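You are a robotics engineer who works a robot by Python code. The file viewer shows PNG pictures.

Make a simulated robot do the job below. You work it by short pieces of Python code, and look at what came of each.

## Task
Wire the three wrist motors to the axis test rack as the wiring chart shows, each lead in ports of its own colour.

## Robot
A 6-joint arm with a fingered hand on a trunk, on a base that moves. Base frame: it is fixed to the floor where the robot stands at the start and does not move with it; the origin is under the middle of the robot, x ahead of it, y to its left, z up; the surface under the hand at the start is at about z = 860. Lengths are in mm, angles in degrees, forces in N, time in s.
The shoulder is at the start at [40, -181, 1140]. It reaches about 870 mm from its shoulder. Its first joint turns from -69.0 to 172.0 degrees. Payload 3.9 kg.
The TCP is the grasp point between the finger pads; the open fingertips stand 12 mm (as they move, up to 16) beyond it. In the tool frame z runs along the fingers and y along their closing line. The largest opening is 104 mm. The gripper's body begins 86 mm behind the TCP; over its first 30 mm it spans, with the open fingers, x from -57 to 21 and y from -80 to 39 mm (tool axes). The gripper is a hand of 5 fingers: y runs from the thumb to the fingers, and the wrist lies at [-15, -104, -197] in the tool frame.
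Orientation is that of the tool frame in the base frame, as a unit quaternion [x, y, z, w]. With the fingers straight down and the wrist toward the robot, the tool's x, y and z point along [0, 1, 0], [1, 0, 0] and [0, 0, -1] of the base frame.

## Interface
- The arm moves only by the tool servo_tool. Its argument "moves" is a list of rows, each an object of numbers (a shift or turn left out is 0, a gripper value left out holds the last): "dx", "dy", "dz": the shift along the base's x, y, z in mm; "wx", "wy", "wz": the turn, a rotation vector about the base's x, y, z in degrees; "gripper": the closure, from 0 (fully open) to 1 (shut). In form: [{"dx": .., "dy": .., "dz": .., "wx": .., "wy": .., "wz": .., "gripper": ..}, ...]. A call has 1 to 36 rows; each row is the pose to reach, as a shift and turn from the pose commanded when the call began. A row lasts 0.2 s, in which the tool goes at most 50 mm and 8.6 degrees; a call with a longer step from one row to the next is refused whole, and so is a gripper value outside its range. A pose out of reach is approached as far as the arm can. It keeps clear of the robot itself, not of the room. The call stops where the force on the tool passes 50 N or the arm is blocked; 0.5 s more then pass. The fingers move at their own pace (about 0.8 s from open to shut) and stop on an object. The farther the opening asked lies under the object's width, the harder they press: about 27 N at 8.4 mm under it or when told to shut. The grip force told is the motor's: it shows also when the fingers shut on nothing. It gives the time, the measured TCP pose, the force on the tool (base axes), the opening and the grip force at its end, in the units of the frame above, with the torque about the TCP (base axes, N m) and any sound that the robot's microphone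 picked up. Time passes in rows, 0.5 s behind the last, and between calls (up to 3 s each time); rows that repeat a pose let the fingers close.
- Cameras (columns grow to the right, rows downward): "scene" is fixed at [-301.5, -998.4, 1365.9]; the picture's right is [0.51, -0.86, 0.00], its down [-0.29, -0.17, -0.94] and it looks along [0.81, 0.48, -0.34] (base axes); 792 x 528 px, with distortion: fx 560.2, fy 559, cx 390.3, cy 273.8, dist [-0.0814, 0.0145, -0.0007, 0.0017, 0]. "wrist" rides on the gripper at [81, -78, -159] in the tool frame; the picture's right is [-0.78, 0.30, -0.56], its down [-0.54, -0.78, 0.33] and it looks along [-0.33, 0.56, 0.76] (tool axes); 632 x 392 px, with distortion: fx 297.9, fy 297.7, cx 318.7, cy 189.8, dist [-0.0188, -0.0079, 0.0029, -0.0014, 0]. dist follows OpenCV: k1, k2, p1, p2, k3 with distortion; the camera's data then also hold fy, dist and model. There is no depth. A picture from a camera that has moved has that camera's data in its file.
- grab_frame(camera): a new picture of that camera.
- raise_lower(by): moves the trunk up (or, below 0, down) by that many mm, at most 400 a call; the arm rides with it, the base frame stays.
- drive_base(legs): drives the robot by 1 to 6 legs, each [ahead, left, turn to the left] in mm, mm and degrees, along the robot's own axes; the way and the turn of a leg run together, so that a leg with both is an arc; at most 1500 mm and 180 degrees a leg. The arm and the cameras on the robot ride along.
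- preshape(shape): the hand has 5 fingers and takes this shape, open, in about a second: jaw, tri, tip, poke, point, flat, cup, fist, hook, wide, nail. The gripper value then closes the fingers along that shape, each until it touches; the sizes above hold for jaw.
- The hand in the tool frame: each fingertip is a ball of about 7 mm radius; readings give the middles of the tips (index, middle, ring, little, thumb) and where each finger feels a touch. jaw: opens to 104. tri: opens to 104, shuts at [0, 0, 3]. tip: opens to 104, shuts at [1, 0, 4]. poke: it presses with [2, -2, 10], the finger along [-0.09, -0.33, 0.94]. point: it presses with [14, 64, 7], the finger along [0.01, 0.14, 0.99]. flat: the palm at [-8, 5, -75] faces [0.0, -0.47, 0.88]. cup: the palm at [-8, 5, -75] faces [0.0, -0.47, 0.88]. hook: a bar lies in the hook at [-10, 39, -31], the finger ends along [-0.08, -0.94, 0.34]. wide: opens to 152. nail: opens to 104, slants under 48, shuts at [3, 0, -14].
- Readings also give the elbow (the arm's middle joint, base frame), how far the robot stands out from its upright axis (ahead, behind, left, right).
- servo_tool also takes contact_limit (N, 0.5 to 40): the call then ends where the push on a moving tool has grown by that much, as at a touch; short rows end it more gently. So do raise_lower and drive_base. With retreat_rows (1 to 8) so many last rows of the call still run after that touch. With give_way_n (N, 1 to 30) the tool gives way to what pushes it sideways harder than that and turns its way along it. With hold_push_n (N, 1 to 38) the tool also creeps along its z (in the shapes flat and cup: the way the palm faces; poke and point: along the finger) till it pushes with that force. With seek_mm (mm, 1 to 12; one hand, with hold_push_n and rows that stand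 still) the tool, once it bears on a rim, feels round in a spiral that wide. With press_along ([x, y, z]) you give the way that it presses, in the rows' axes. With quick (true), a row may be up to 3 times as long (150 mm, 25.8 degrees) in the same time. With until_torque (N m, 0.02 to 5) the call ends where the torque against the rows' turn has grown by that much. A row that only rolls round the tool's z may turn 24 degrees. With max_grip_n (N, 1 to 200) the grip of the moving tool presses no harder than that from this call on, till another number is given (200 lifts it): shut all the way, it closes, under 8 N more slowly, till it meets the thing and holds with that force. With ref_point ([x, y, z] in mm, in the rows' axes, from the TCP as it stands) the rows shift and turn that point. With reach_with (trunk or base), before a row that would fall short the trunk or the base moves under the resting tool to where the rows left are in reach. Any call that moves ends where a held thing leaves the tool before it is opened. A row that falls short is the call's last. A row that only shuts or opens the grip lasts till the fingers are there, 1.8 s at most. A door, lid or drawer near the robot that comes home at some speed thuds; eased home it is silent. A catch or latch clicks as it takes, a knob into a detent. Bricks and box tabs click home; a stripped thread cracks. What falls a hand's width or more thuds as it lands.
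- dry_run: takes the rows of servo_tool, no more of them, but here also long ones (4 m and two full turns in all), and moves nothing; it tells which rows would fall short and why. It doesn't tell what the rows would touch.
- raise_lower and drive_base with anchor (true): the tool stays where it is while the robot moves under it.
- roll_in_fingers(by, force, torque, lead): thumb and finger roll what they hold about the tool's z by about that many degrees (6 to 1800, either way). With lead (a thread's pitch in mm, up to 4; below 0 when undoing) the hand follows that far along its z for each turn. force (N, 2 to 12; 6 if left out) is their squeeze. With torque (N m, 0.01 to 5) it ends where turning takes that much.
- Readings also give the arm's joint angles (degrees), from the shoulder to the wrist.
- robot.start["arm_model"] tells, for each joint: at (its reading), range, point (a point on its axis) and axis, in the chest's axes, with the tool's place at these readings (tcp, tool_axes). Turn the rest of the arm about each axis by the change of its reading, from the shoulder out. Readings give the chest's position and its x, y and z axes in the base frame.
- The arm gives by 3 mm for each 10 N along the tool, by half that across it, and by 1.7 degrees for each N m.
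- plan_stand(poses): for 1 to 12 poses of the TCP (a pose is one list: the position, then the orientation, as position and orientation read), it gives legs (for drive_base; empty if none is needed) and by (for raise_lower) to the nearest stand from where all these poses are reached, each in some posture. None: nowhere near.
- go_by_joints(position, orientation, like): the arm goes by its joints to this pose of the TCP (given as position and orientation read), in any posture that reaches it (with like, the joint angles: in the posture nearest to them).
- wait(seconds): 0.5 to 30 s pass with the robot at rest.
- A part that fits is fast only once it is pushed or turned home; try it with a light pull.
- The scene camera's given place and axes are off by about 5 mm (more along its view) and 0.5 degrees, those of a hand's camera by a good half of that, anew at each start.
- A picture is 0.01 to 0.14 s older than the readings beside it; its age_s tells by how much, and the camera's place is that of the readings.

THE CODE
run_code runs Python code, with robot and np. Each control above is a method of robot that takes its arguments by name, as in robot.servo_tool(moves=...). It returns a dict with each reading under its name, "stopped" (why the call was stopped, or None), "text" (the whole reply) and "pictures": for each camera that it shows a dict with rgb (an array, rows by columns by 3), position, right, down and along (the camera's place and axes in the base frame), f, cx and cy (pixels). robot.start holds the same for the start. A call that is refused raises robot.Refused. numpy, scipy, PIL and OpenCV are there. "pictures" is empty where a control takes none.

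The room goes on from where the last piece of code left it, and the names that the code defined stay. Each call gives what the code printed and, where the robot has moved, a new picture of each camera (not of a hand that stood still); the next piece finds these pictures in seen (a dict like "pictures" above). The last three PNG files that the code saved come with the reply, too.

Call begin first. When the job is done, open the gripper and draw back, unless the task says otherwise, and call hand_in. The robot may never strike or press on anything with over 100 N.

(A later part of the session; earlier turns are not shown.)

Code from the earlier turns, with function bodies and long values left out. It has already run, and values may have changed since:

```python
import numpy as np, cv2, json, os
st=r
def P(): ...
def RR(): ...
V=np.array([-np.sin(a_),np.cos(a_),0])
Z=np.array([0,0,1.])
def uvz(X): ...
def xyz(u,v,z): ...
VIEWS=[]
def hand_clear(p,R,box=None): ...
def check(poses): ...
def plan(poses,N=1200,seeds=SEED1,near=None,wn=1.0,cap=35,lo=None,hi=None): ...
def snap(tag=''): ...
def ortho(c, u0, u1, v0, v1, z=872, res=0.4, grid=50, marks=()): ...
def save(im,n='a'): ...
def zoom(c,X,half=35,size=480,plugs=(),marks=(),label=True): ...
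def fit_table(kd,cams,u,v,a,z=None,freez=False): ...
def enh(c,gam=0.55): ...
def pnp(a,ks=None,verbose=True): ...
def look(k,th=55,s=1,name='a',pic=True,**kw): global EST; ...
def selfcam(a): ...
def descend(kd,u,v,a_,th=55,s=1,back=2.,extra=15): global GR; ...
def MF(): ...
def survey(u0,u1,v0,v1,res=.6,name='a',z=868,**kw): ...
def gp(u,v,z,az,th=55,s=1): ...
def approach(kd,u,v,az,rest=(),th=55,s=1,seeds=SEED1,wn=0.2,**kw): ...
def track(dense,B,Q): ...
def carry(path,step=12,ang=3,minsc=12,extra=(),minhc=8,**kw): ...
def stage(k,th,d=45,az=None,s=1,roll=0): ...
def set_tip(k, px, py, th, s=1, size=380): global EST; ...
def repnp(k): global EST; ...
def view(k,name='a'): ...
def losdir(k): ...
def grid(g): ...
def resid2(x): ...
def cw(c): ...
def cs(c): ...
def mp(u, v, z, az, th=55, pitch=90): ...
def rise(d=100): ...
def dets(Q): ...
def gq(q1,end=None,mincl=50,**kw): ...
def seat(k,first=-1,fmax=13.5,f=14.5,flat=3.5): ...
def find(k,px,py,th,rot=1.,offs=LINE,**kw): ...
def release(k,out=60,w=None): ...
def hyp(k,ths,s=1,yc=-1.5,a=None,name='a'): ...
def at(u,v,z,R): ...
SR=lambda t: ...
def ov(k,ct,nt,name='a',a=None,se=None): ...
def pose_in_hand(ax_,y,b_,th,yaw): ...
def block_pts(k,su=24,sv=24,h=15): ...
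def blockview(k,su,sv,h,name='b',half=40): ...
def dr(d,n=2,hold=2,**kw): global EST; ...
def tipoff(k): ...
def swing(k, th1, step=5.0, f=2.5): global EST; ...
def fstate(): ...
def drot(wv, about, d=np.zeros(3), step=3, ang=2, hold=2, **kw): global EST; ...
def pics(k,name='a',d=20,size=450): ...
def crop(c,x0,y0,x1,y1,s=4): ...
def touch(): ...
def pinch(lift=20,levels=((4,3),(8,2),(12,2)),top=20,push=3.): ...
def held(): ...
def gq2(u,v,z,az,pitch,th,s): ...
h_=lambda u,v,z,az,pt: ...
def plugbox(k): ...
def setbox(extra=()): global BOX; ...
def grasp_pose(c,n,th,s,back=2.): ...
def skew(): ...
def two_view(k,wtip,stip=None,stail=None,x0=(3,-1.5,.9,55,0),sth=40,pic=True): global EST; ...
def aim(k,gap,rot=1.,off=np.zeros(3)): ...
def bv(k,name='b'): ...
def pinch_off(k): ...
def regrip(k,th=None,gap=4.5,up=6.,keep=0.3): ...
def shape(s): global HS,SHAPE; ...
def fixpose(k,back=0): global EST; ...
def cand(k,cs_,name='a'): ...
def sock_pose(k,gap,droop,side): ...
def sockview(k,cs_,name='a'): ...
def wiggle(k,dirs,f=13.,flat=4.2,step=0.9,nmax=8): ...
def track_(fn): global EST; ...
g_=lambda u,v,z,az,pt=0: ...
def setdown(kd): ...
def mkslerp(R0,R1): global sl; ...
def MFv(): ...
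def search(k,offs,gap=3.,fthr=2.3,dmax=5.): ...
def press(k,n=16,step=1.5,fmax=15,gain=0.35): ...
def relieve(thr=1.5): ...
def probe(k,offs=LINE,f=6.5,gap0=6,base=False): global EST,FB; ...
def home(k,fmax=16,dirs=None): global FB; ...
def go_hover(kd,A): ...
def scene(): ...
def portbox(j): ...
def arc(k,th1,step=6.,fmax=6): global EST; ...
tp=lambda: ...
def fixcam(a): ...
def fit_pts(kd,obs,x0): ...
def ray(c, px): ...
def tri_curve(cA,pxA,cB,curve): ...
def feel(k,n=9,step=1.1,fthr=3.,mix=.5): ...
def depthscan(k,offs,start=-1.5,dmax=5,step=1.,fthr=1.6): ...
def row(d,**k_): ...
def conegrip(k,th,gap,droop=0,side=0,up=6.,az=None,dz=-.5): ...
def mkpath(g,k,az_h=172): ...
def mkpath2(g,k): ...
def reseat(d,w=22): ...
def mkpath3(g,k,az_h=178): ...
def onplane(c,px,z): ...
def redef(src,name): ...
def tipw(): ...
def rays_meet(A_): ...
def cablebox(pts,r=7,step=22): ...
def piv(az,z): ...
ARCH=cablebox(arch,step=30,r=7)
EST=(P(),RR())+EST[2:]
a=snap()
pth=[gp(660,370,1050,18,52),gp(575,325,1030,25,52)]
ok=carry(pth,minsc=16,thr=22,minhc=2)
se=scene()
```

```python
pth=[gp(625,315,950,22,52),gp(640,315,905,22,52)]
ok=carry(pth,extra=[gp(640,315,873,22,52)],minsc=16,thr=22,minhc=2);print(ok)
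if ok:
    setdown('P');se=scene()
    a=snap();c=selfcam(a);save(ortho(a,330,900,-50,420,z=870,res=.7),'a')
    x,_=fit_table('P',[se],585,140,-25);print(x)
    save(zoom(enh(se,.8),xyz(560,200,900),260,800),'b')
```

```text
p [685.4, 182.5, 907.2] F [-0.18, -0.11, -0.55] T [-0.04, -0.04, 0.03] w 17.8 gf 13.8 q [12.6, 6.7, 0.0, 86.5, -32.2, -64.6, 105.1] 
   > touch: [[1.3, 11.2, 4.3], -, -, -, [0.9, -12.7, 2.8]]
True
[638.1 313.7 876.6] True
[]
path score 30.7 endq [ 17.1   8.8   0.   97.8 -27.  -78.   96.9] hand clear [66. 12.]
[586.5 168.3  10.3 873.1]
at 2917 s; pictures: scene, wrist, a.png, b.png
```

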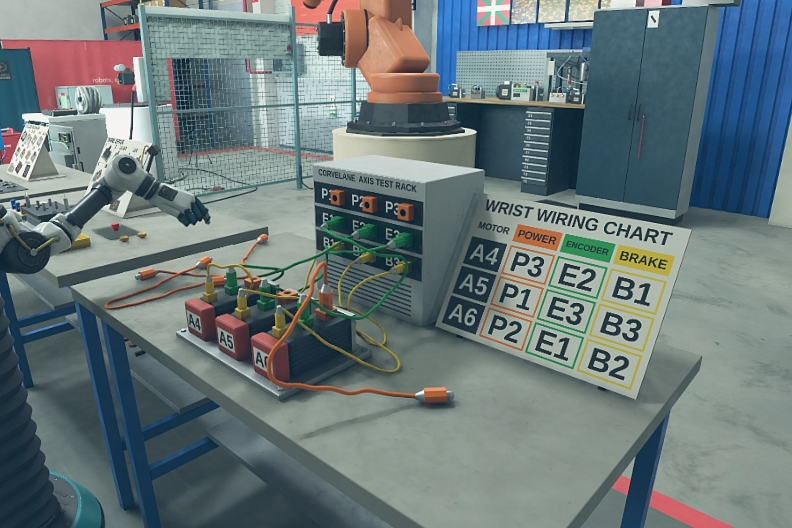

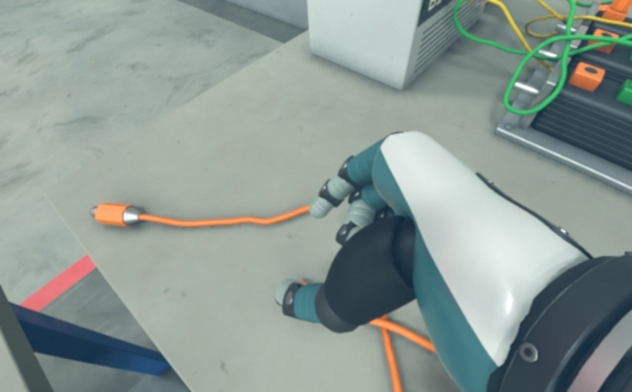

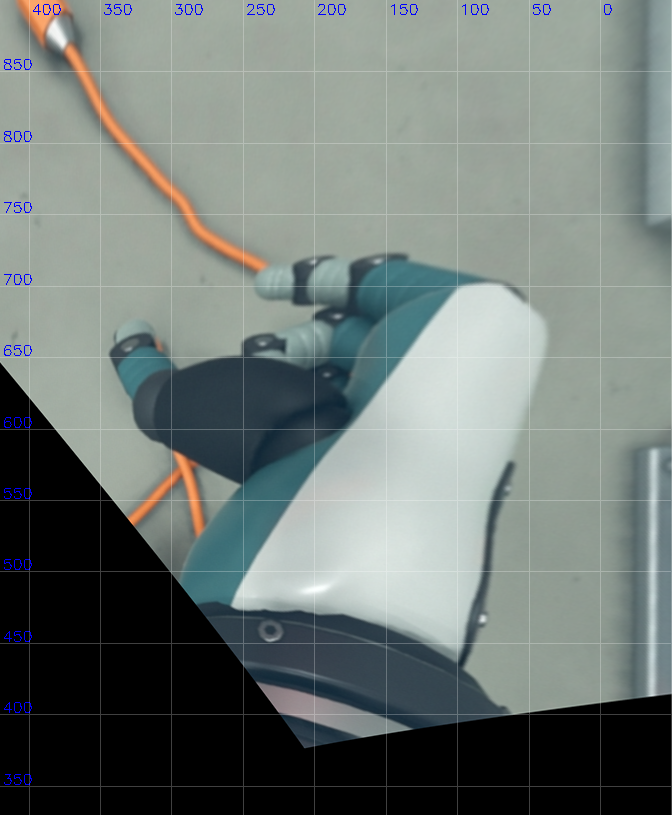

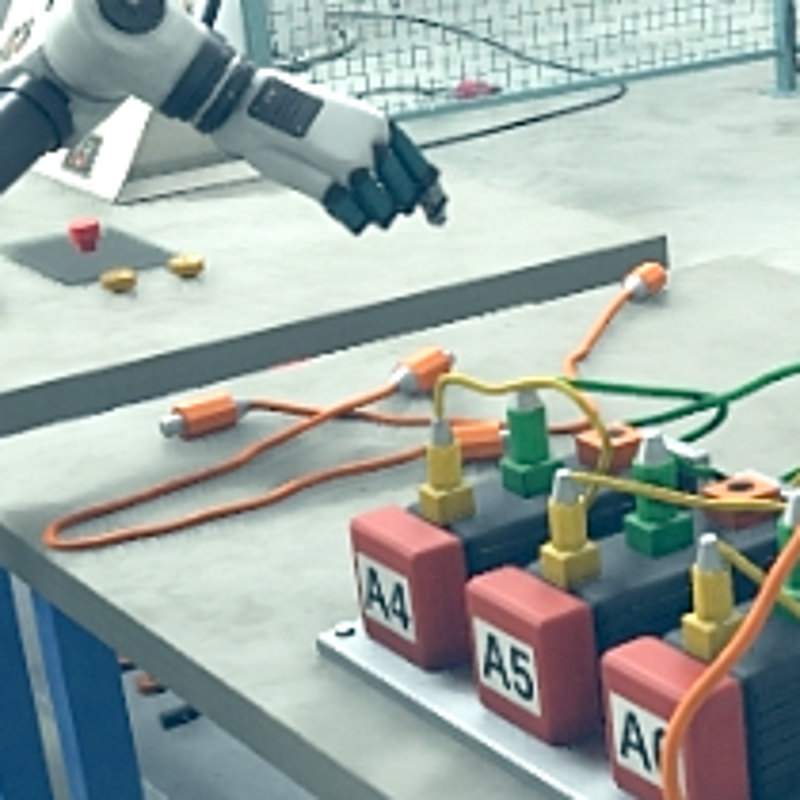

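```python
k='A5P';g=(587,150,-20)
mkslerp(gp(0,0,0,20,50)[1],mp(0,0,0,180,48)[1])
def mkpath4(g,k,az_h=180):
    return [gp(g[0]+60,g[1]-5,915,-10,50),gp(720,130,950,5,50),gp(650,60,1080,20,50),at(580,-40,1140,SR(.35)),at(535,-150,1140,SR(.8)),at(526,-200,1115,SR(1)),stage(k,48,35,az_h)]
path=mkpath4(g,k);print([int(hand_clear(*x)[0]) for x in path])
A=approach('P',*g,rest=path[:3],th=50,s=1,N=2500)
plan(path[2:]+[stage(k,50,-22,180)],N=1500,wn=.1)
if A[2]>18:
    go_hover('P',A)
    a=snap();c=selfcam(a);x,(cc,n)=fit_table('P',[c],*g);print(x,MF())
    save(np.hstack([zoom(enh(c,.8),cc,90,480),zoom(enh(c,.8),cc,90,480,[('P',cc,n)])]),'a')
```

```text
[52, 87, 106, 141, 134, 111, 39]
hand clear [10. 12.]
stand [ 20.  593.5   2.  195. ] score 30.0 q0 [ 25.8  13.    0.   81.  -35.5 -85.  118.4] q1 [ 31.4  36.8   0.   74.8  13.  -60.2  78.5]
stand [-198.7  157.4   21.1  136.6] score 28.9 q0 [ 66.    5.9   0.   34.1 -36.6 -63.2 106.7] q1 [  27.1   57.3    0.    60.8   97.2  -60.4 -120.8]
repose clear 93 ['H', 'D', 'J', 'T']
  q err 0.7
p [599.7, 33.1, 1026.9] F [0.1, 0.22, 0.07] T [-0.01, -0.01, 0.03] w 44.0 gf 0.1 q [25.8, 11.8, 0.0, 82.5, -36.8, -85.7, 117.4] 
base [ 17.6 587.5   1.5 194.3]
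path score 30.2 endq [ 22.2   7.5   0.   66.3 -43.3 -71.8 131.6] hand clear [50. 12.]
[587.7 160.7 -29.4 873.1] [ 0.1  0.1 -0.2]
at 2927 s; pictures: scene, wrist, a.png
```

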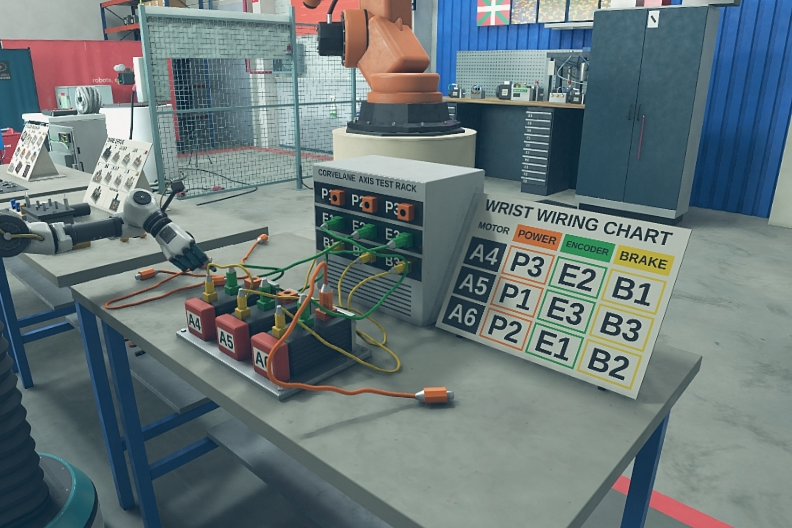

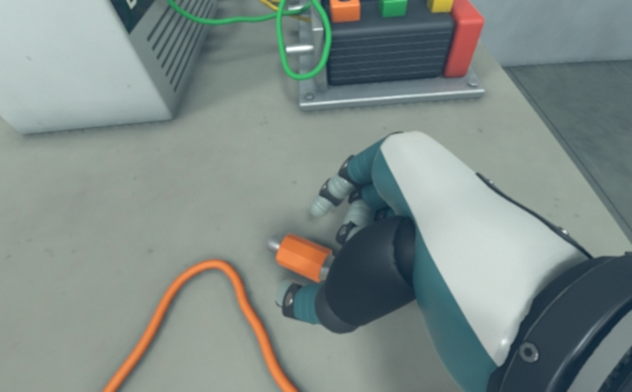

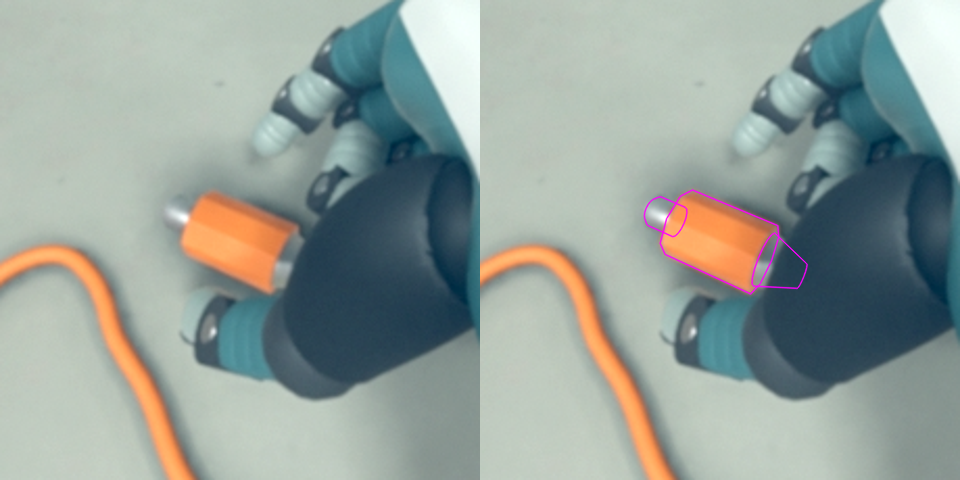

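```python
g=tuple(x[:3]);sc,hc=check([grasp_pose(cc,n,50,1,3)])
assert sc>10
descend('P',*g,th=50,s=1,back=3.,extra=13);print(MF(),touch())
if np.linalg.norm(MFv())<1.5 and not st['stopped']:
    pinch(top=14,push=0,up=3.5)
```

```text
path score 26.2 endq [ 27.9   6.7   0.   50.3 -46.  -71.1 145.8] hand clear [ 9. 12.]
plug [587.7 160.7 -29.5 873.1]
plug [589.7 160.8 -29.5 873.1]
[ 0.1 -0.2  0.1] []
touch z [868.7 903.  872. ] ['touch: [[-5.2, 27.4, 10.6], -, -, -, -]'] [0.5, 0.1, 0.4]
4 18.7 3.7 876.8 [ 0.7 35.   1.5] [ 0.6 -0.3  3.8]
8 18.1 8.1 876.7 [ 0.1 33.3  1.3] [ 0.4 -1.2  3.6]
12 17.4 12.4 876.6 [ 0.4 32.6  0.8] [ 0.6 -0.6  3.8]
13.0 17.6 12.8 878.7 [ 0.4 32.6  0.8] [ 0.6 -0.6  3.8]
14 17.2 13.7 878.7 [-0.7 33.1  0.7] [ 0.1 -0.3  3.8]
[-0.7 33.1  0.7] [ 0.1 -0.3  3.8]
p [603.8, 46.6, 898.4] F [-0.2, -0.28, -0.05] T [-0.02, 0.02, 0.01] w 16.7 gf 14.2 q [26.4, 6.9, 0.0, 57.9, -44.9, -75.5, 141.6] 
   > touch: [[-0.6, 11.9, 4.5], -, -, -, [0.3, -12.3, 3.1]]
in hand [ 2.9 -2.   1.  49.9 -0.5]
['touch: [[0.2, 11.7, 3.9], -, -, -, [-0.2, -12.0, 3.8]]'] 16.7 14.3
at 2944 s; pictures: scene, wrist, a.png
```

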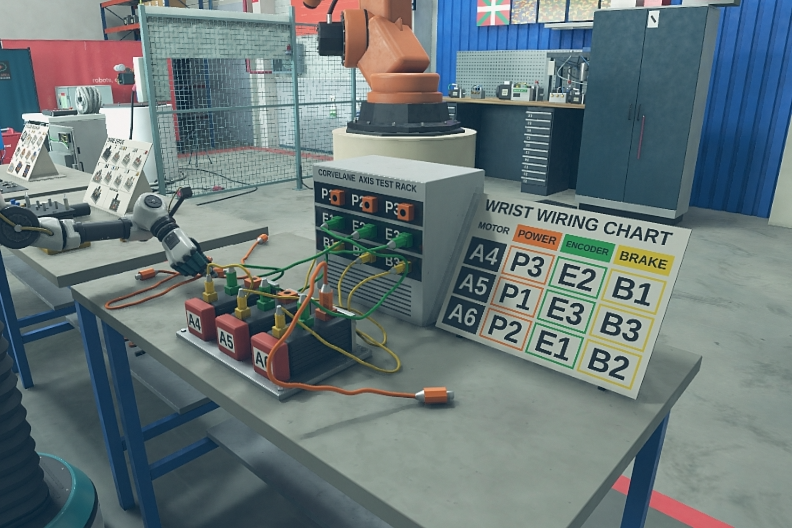

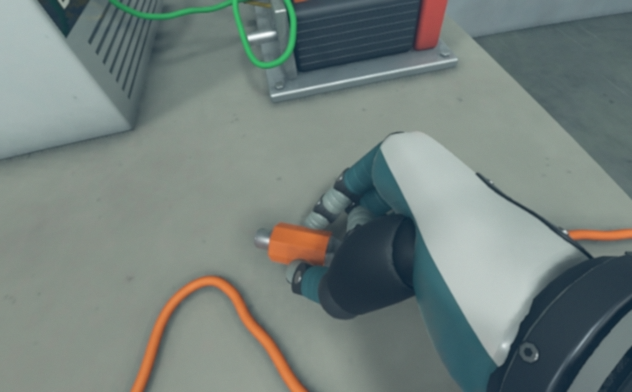

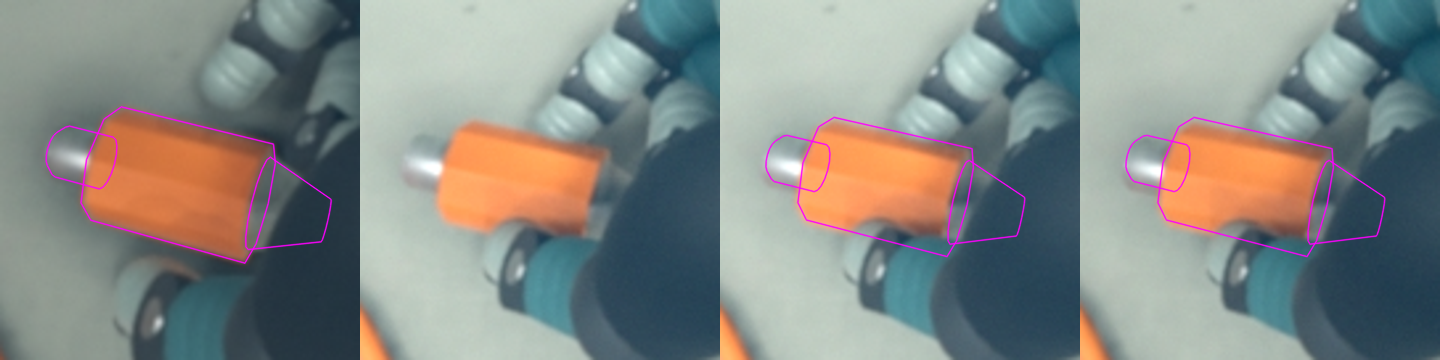

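```python
path=mkpath4(g,k)
ok=carry(path[:3],extra=path[3:4],minsc=16,thr=22,minhc=2);print(ok,touch(),MF())
a=snap();EST=(P(),RR())+EST[2:]
hyp(k,(50,62,74),yc=None)
se=scene();save(zoom(enh(se,.8),xyz(600,130,950),300,800),'b')
```

```text
p [646.8, -66.6, 1081.6] F [0.2, -0.03, -0.66] T [0.0, 0.01, 0.0] w 16.7 gf 14.1 q [31.2, 35.6, 0.0, 77.3, 11.2, -62.0, 78.9] 
   > touch: [[-0.3, 11.4, 3.9], -, -, -, [0.7, -11.8, 2.7]]
True ['touch: [[-0.3, 11.4, 3.9], -, -, -, [0.7, -11.8, 2.7]]'] [ 0.2  0.  -0.7]
50 [ 3.1 -1.8  1.  50.   0. ]
62 [ 4.6 -2.1  1.2 61.6 -4.4]
74 [ 5.9 -2.9  1.2 73.1 -6.7]
at 2952 s; pictures: scene, wrist, a.png, b.png
```

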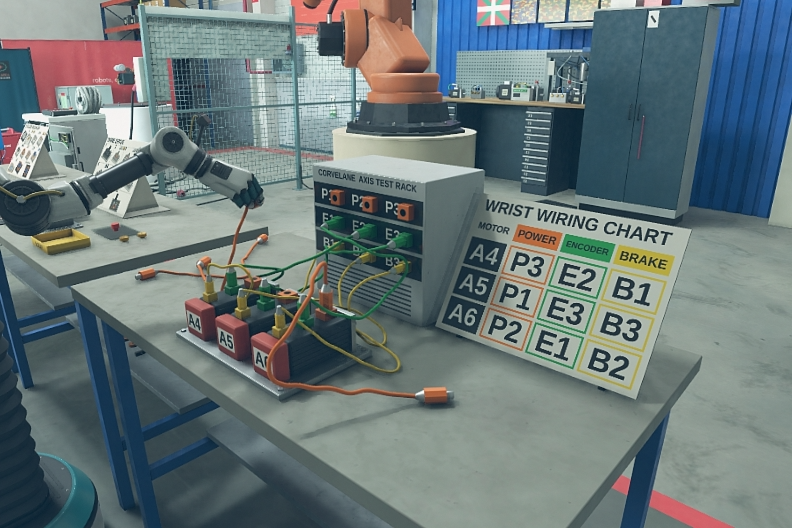

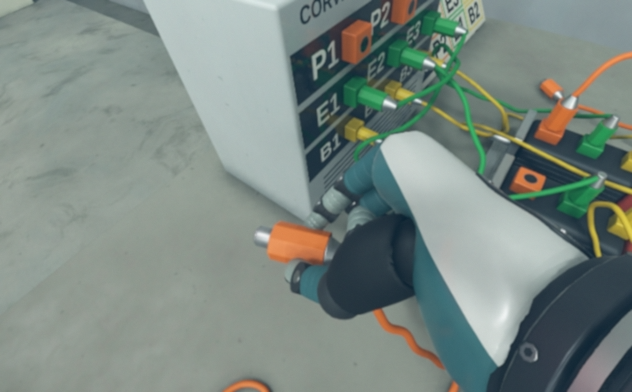

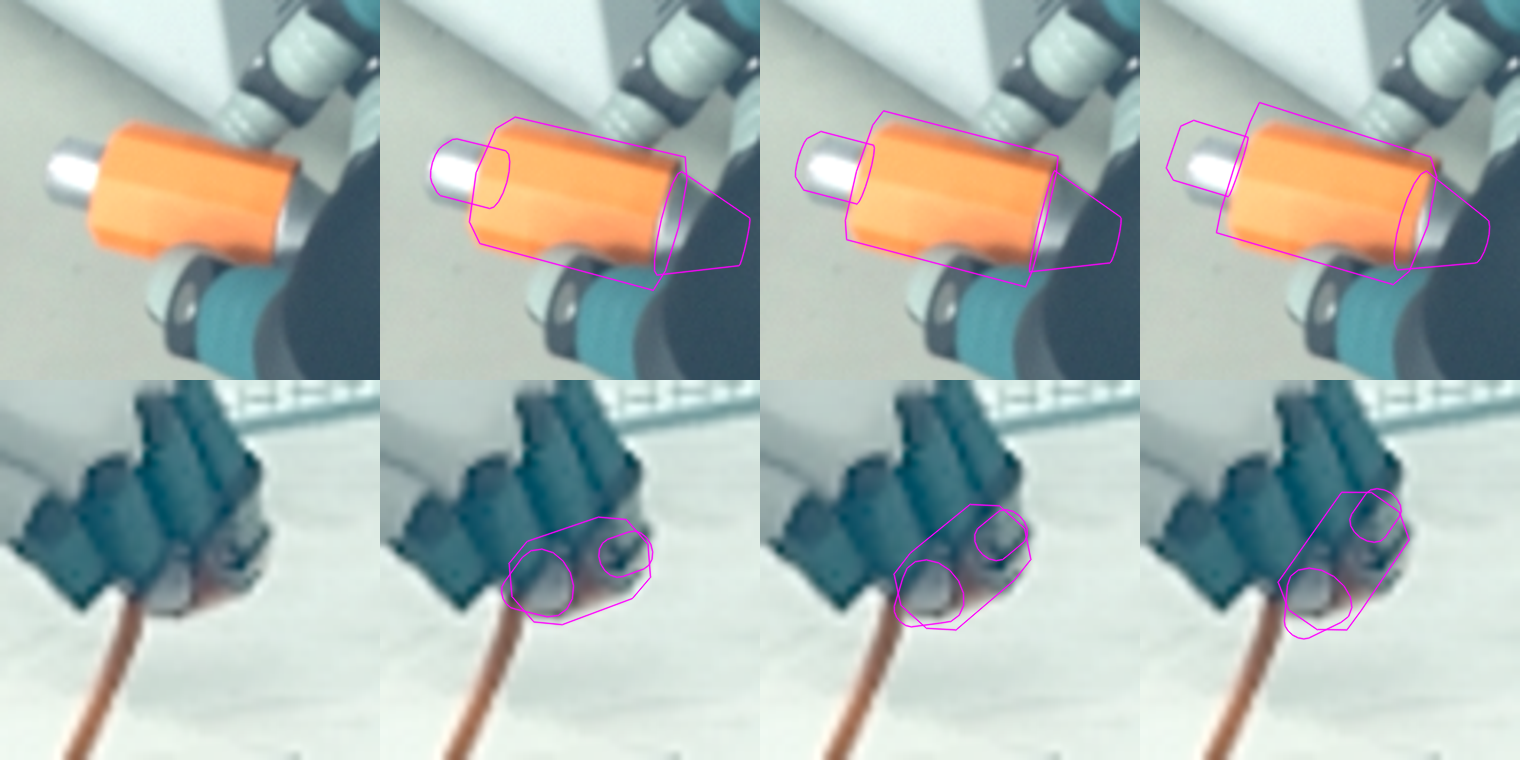

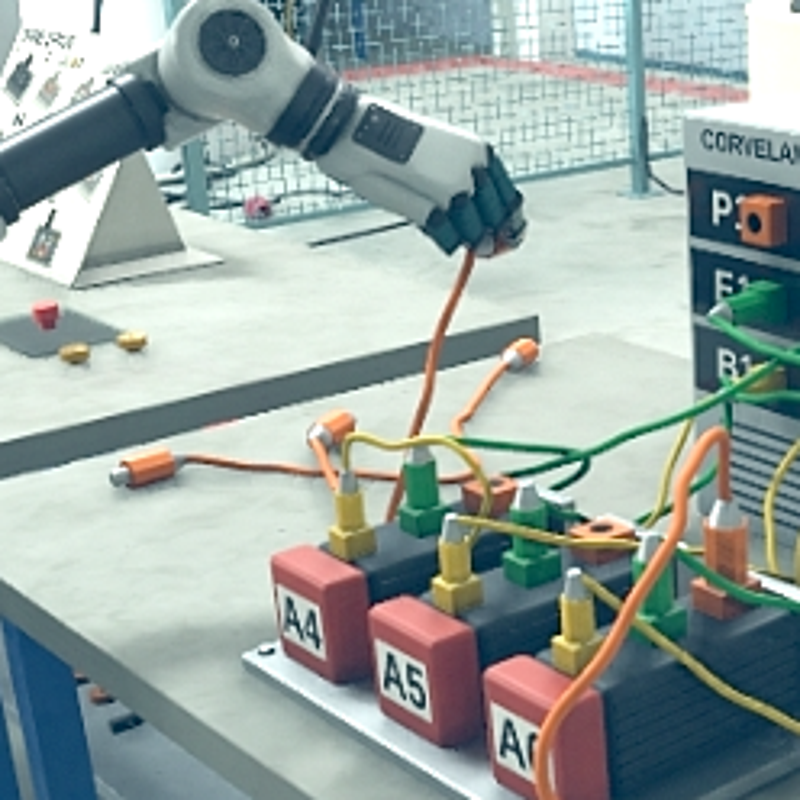

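```python
ok=carry(path[3:],extra=[stage(k,50,-22,180)],minsc=18,thr=24,minhc=2);print(ok,touch(),MF())
look(k,th=50,pic=False);hyp(k,(40,50,60),yc=None)
```

```text
restand [-51.2 238.3  -3.  195. ] covers 19 / 19 score 32.2
anchor score 26.3 1 ((2,), (0, 1), (3,)) [ 27.6   7.6   0.  103.3   7.5 -57.9  11. ]
base [-51.5 241.4  -2.9 194.7] drift [-1.2  2.3  0.3] q [27.7, 6.9, 0.0, 104.1, 6.5, -58.7, 10.8] w 16.6
p [475.3, -306.4, 1032.4] F [0.05, 0.24, -0.71] T [-0.01, -0.02, 0.04] w 16.7 gf 14.2 q [35.8, 40.3, 0.0, 68.7, 83.6, -79.0, -120.7] 
   > touch: [[0.1, 12.7, 3.5], -, -, -, [0.6, -11.9, 3.1]]
True ['touch: [[0.1, 12.7, 3.5], -, -, -, [0.6, -11.9, 3.1]]'] [ 0.   0.2 -0.7]
pnp ['A4P', 'A5P', 'P2'] shift uvz [0.4 3.9 0.2] [0.04, -0.1, 0.02] res 1.1
fit [ 2.2 -1.3  0.9 49.8 -1.3] tip-port uvz [ 1.6  0.9 36.6] axis err [ 1. -2.  0.]
40 [ 2.  -1.2  0.8 40.1  2.7]
50 [ 2.2 -1.3  0.9 49.8 -1.3]
60 [ 3.6 -1.4  1.2 59.4 -4.6]
at 2980 s; pictures: scene, wrist, a.png
```

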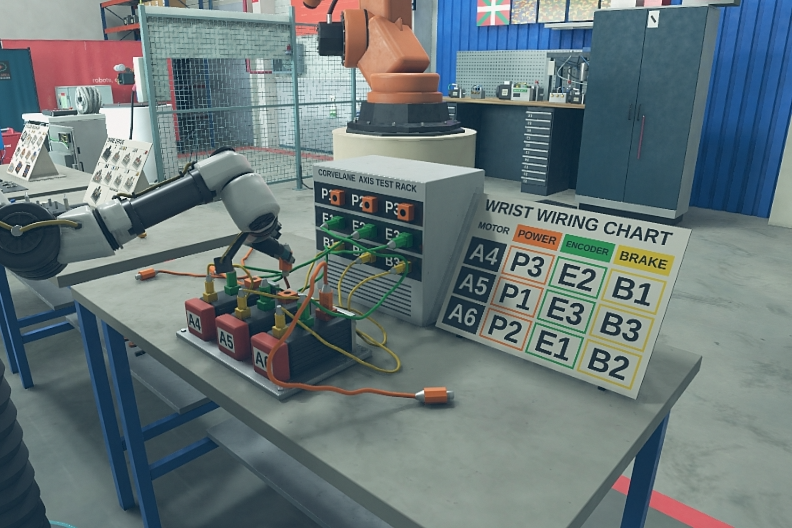

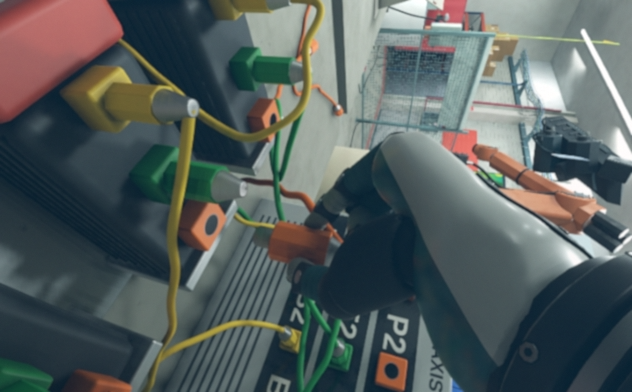

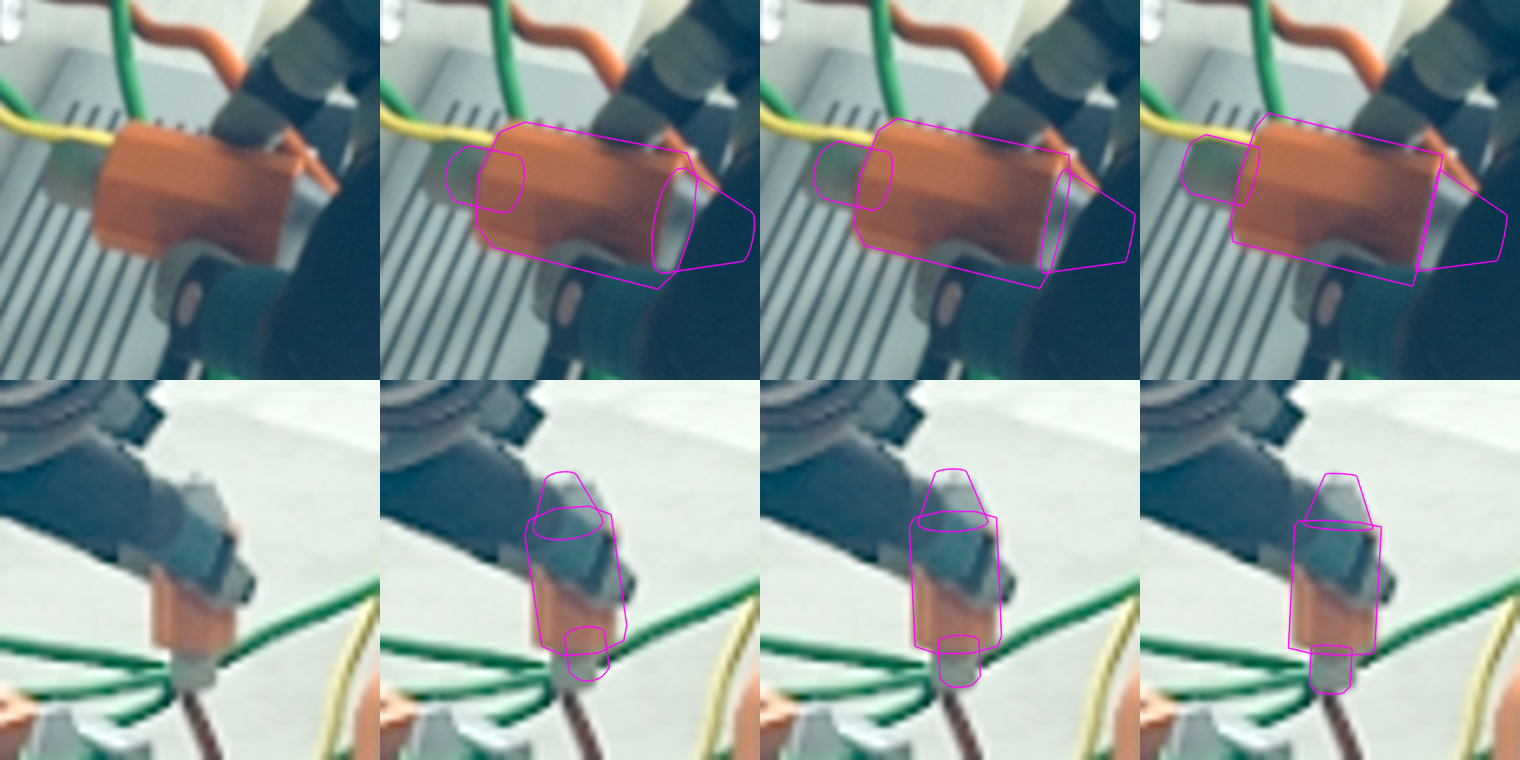

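```python
a=VIEWS[-1];p,R,ob=pnp(a,ks=['A5P','P2']);EST=(p,R)+EST[2:]
two_view(k,(46,171),(193,308),(195,98),x0=(3,-1.3,1,55,-3),sth=6)
aim(k,6);print(MF(),hand_clear(EST[0]-19*Z,EST[1]));bv(k)
```

```text
pnp ['A5P', 'P2'] shift uvz [-0.4  3.7  0.5] [0.03, 0.03, 0.11] res 0.2
fit [ 3.5 -1.5  1.  57.5 -6.4 -0.  -0.1] res [ 0.1 -0.1  0.2  0.5 -0.1 -0.3  0.2 -0.2  0.   0.4 -0.6 -0.1 -0.2]
aim rot [ 6.3 -9.7  0. ] shift [  3.8   2.9 -30.2]
[-0.6  0.6 -0.3] (np.float64(5.986600542609704), 9)
at 2982 s; pictures: scene, wrist, a.png, b.png
```

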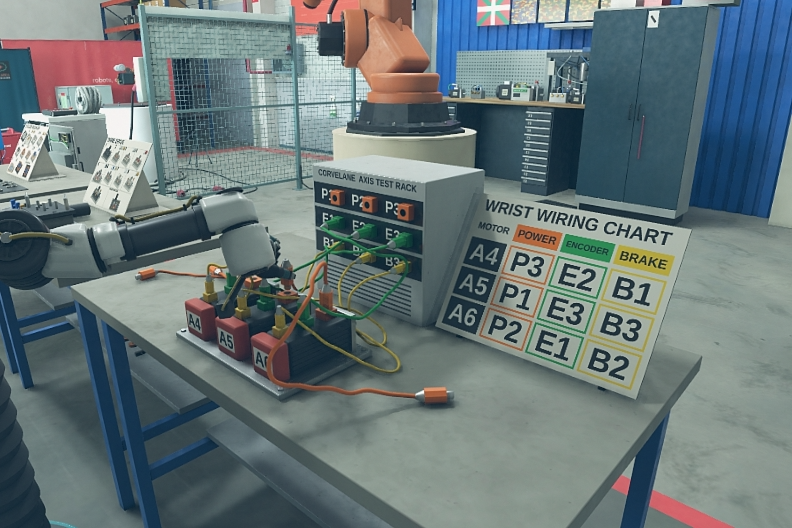

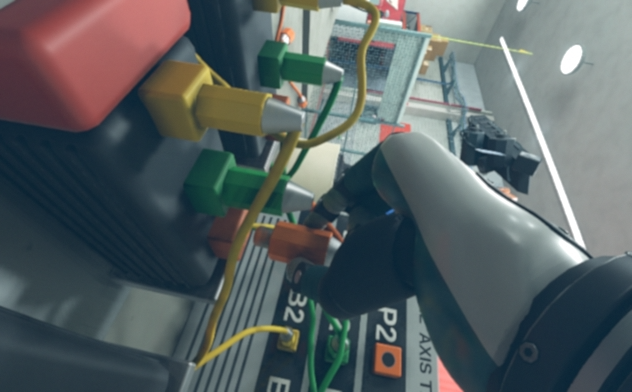

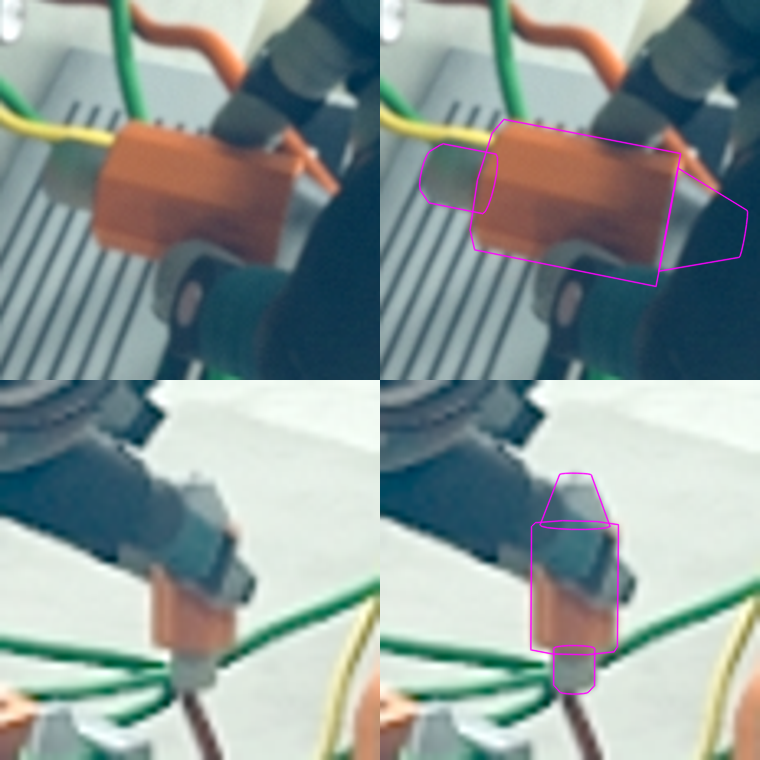

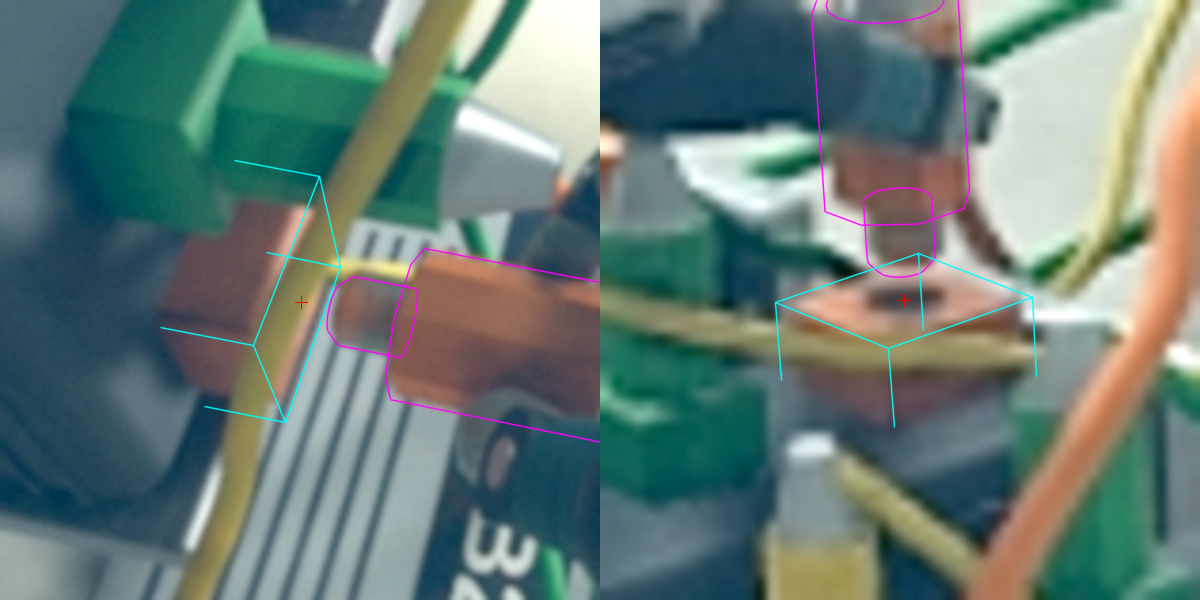

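```python
print(probe(k,[(0,0),(2,0),(-2,0),(0,2),(0,-2),(4,0),(-4,0)],gap0=7.5,base=True))
```

```text
off (0, 0) [-0.2, 0.5, 1.6, 1.8] lat [-0.1 -0.6  0. ]
True
1.2:4.6(-0.6,0.1) 3.7:3.7(-0.8,0.7) 3.8:4.8(-0.2,-0.2) 3.6:6.1(-0.1,-1.3) 4.1:8.0(-0.7,-1.2)
['touch: [[0.3, 12.2, 3.4], -, -, -, [-0.1, -11.7, 3.4]]']
True
at 2991 s; pictures: scene, wrist, b.png
```

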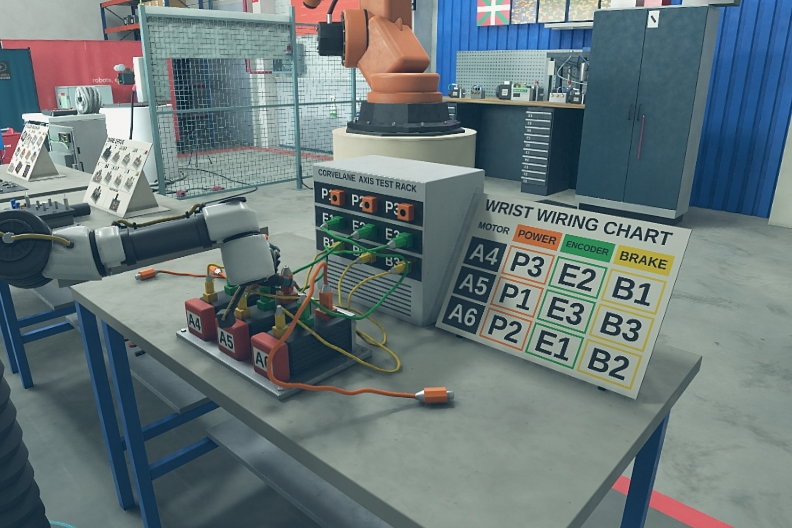

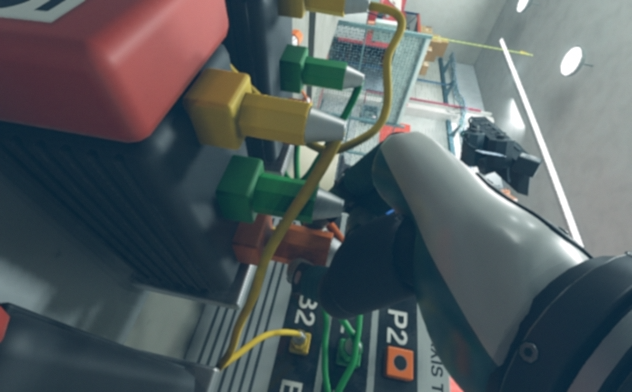

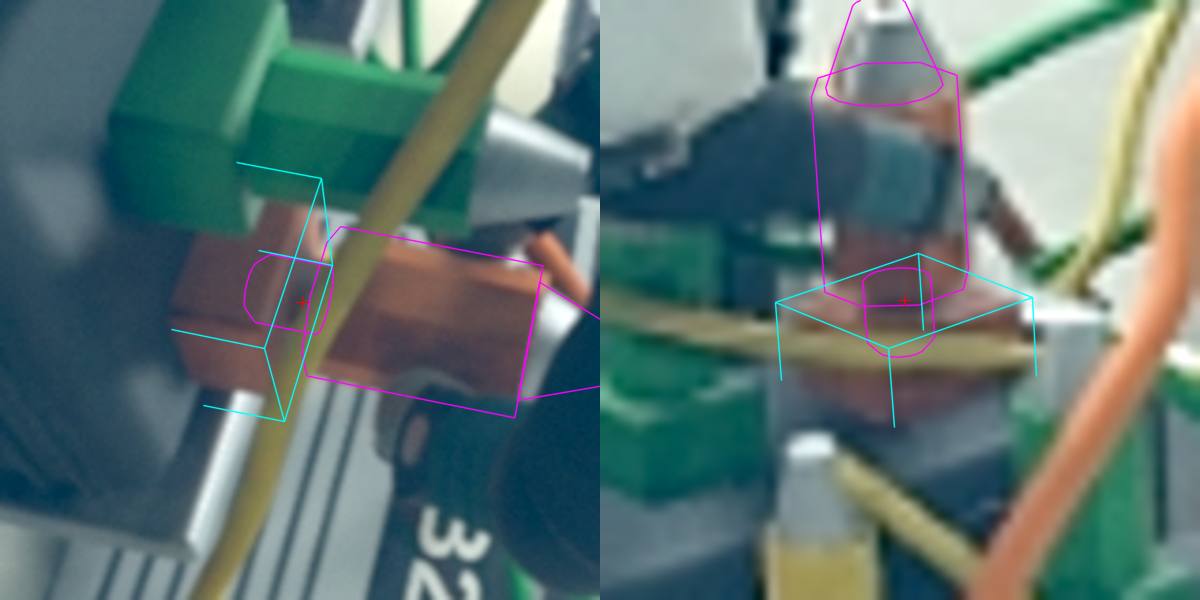

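```python
FB=np.zeros(3);regrip(k,th=50,gap=5,up=6.,keep=.5);print(touch())
```

```text
pinch rel port [-1.5  0.9 26.1]
[0.1 0.1 0.2] []
clear (np.float64(17.77519873406316), 4)
[0.2 0.1 0.4] None
4 9.7 3.5 [-0.1  1.3  1.3] [ 1.  24.9  1.5] [ 0.4 -0.4  4.4]
8 9.6 4.8 [-0.2  2.7  2.2] [ 0.8 24.5  3.1] [ 0.3 -0.6  3.6]
['touch: [[2.3, 8.3, 6.5], -, -, -, [-0.7, -8.0, 5.2]]']
at 3001 s; pictures: scene, wrist, a.png
```

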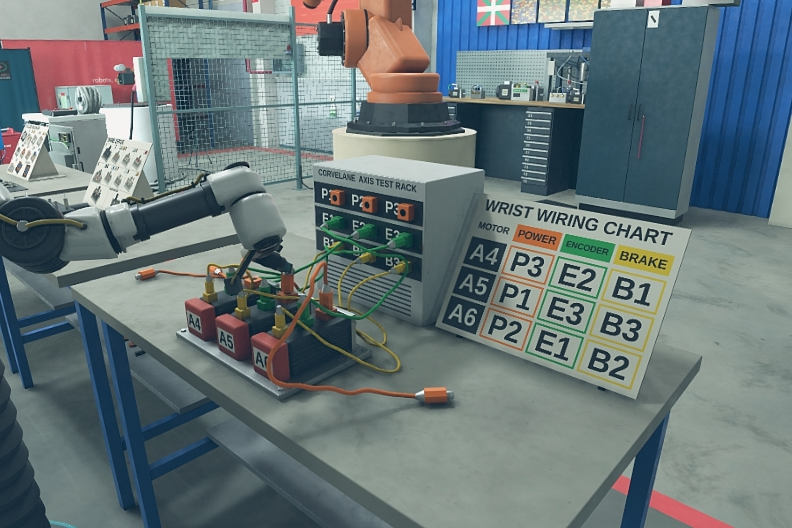

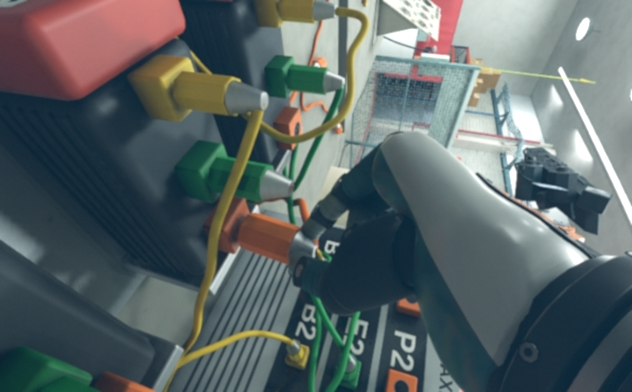

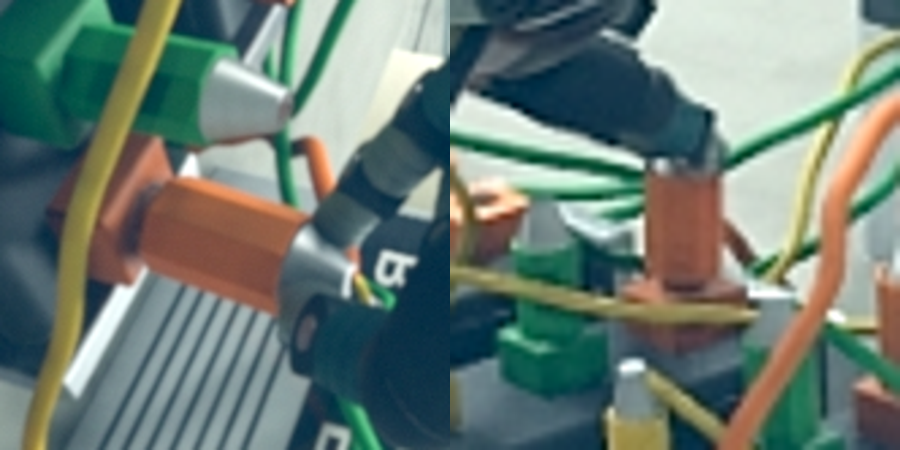

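```python
dr(1.2*V,1,hold=1);print(home(k,fmax=19))
```

```text
[-0.1  1.8  2.5] [ 0.8 24.5  3.1] [ 0.3 -0.6  3.6]
0.6:3.5(0.4,1.1) 1.0:5.3(-0.4,0.9) 1.0:7.3(-0.6,0.7) 1.9:8.9(-0.8,1.1) 2.5:10.9(-0.6,1.6) 2.6:11.8(-1.4,1.7) 3.8:12.8(-1.3,1.6) 6.9:10.3(-0.7,1.5) ['heard: snap']
[ 1.6 23.3  2.5] [ 0.7 -0.8  3.4] ['touch: [[2.1, 8.5, 7.8], -, -, -, [-0.1, -8.3, 5.7]]']
[-0.2  0.1  0.6] []
p [425.4, -298.1, 1046.7] F [-0.12, 0.16, -0.18] T [0.01, -0.03, 0.0] w 43.3 gf 0.1 q [24.9, 50.4, 0.0, 79.4, 97.8, -76.0, -122.3] 
True
at 3016 s; pictures: scene, wrist, a.png
```

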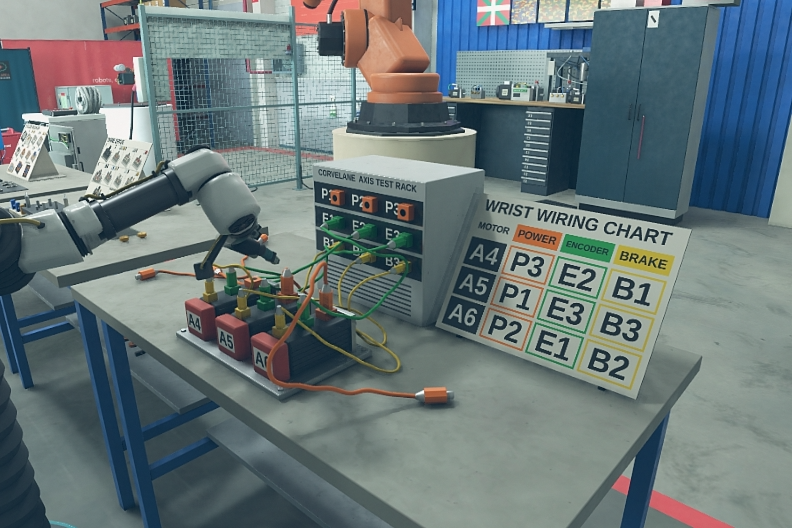

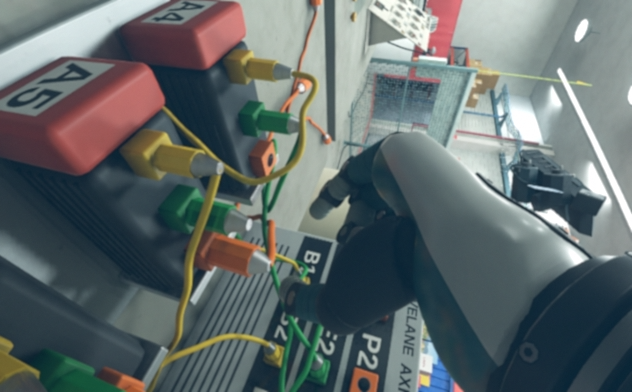

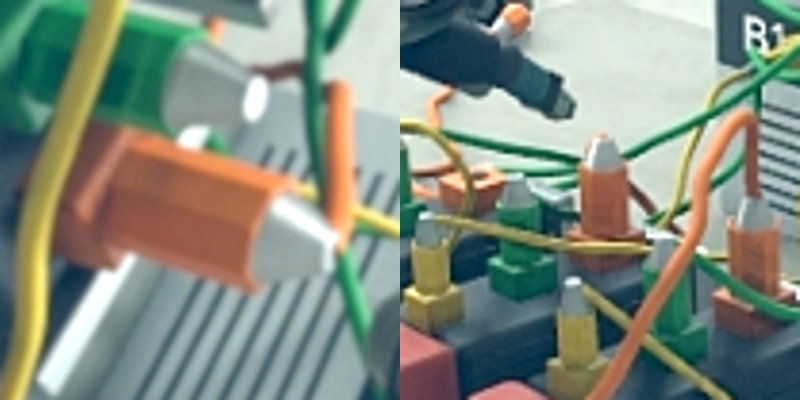

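```python
setbox(ARCH);rise(130)
sv3=survey(420,800,-220,380,res=.65,name='a',z=875)
c=selfcam(sv3);se=scene();print(uvz(c['position']))
save(zoom(enh(se,.8),xyz(600,0,930),260,800),'b')
```

```text
path score 32.0 endq [  35.2   56.2    0.    84.7  100.5  -83.  -109.1] hand clear [59.  4.]
survey [-53.5 473.3  18.5 194.2  27.9  93.1   0.   84.1 103.7 -93.6 -52.8] [ 473.1   11.3 1286.1] 1.0
Traceback (most recent call last):
  File "code337", line 2, in <module>
    sv3=survey(420,800,-220,380,res=.65,name='a',z=875)
  File "code67", line 21, in survey
    B,e,q=survey_plan(u0,u1,v0,v1,**kw);repose(B,e,q)
                                        ~~~~~~^^^^^^^
  File "code25", line 21, in repose
    s,Q=solve_bases(*end,B1[None],seeds,Q0=None if q1 is None else np.array([q1],float));q1=Q[0];assert s[0]>3,s
                                                                                                        ^^^^^^
AssertionError: [0.8]
at 3019 s; pictures: scene, wrist
```

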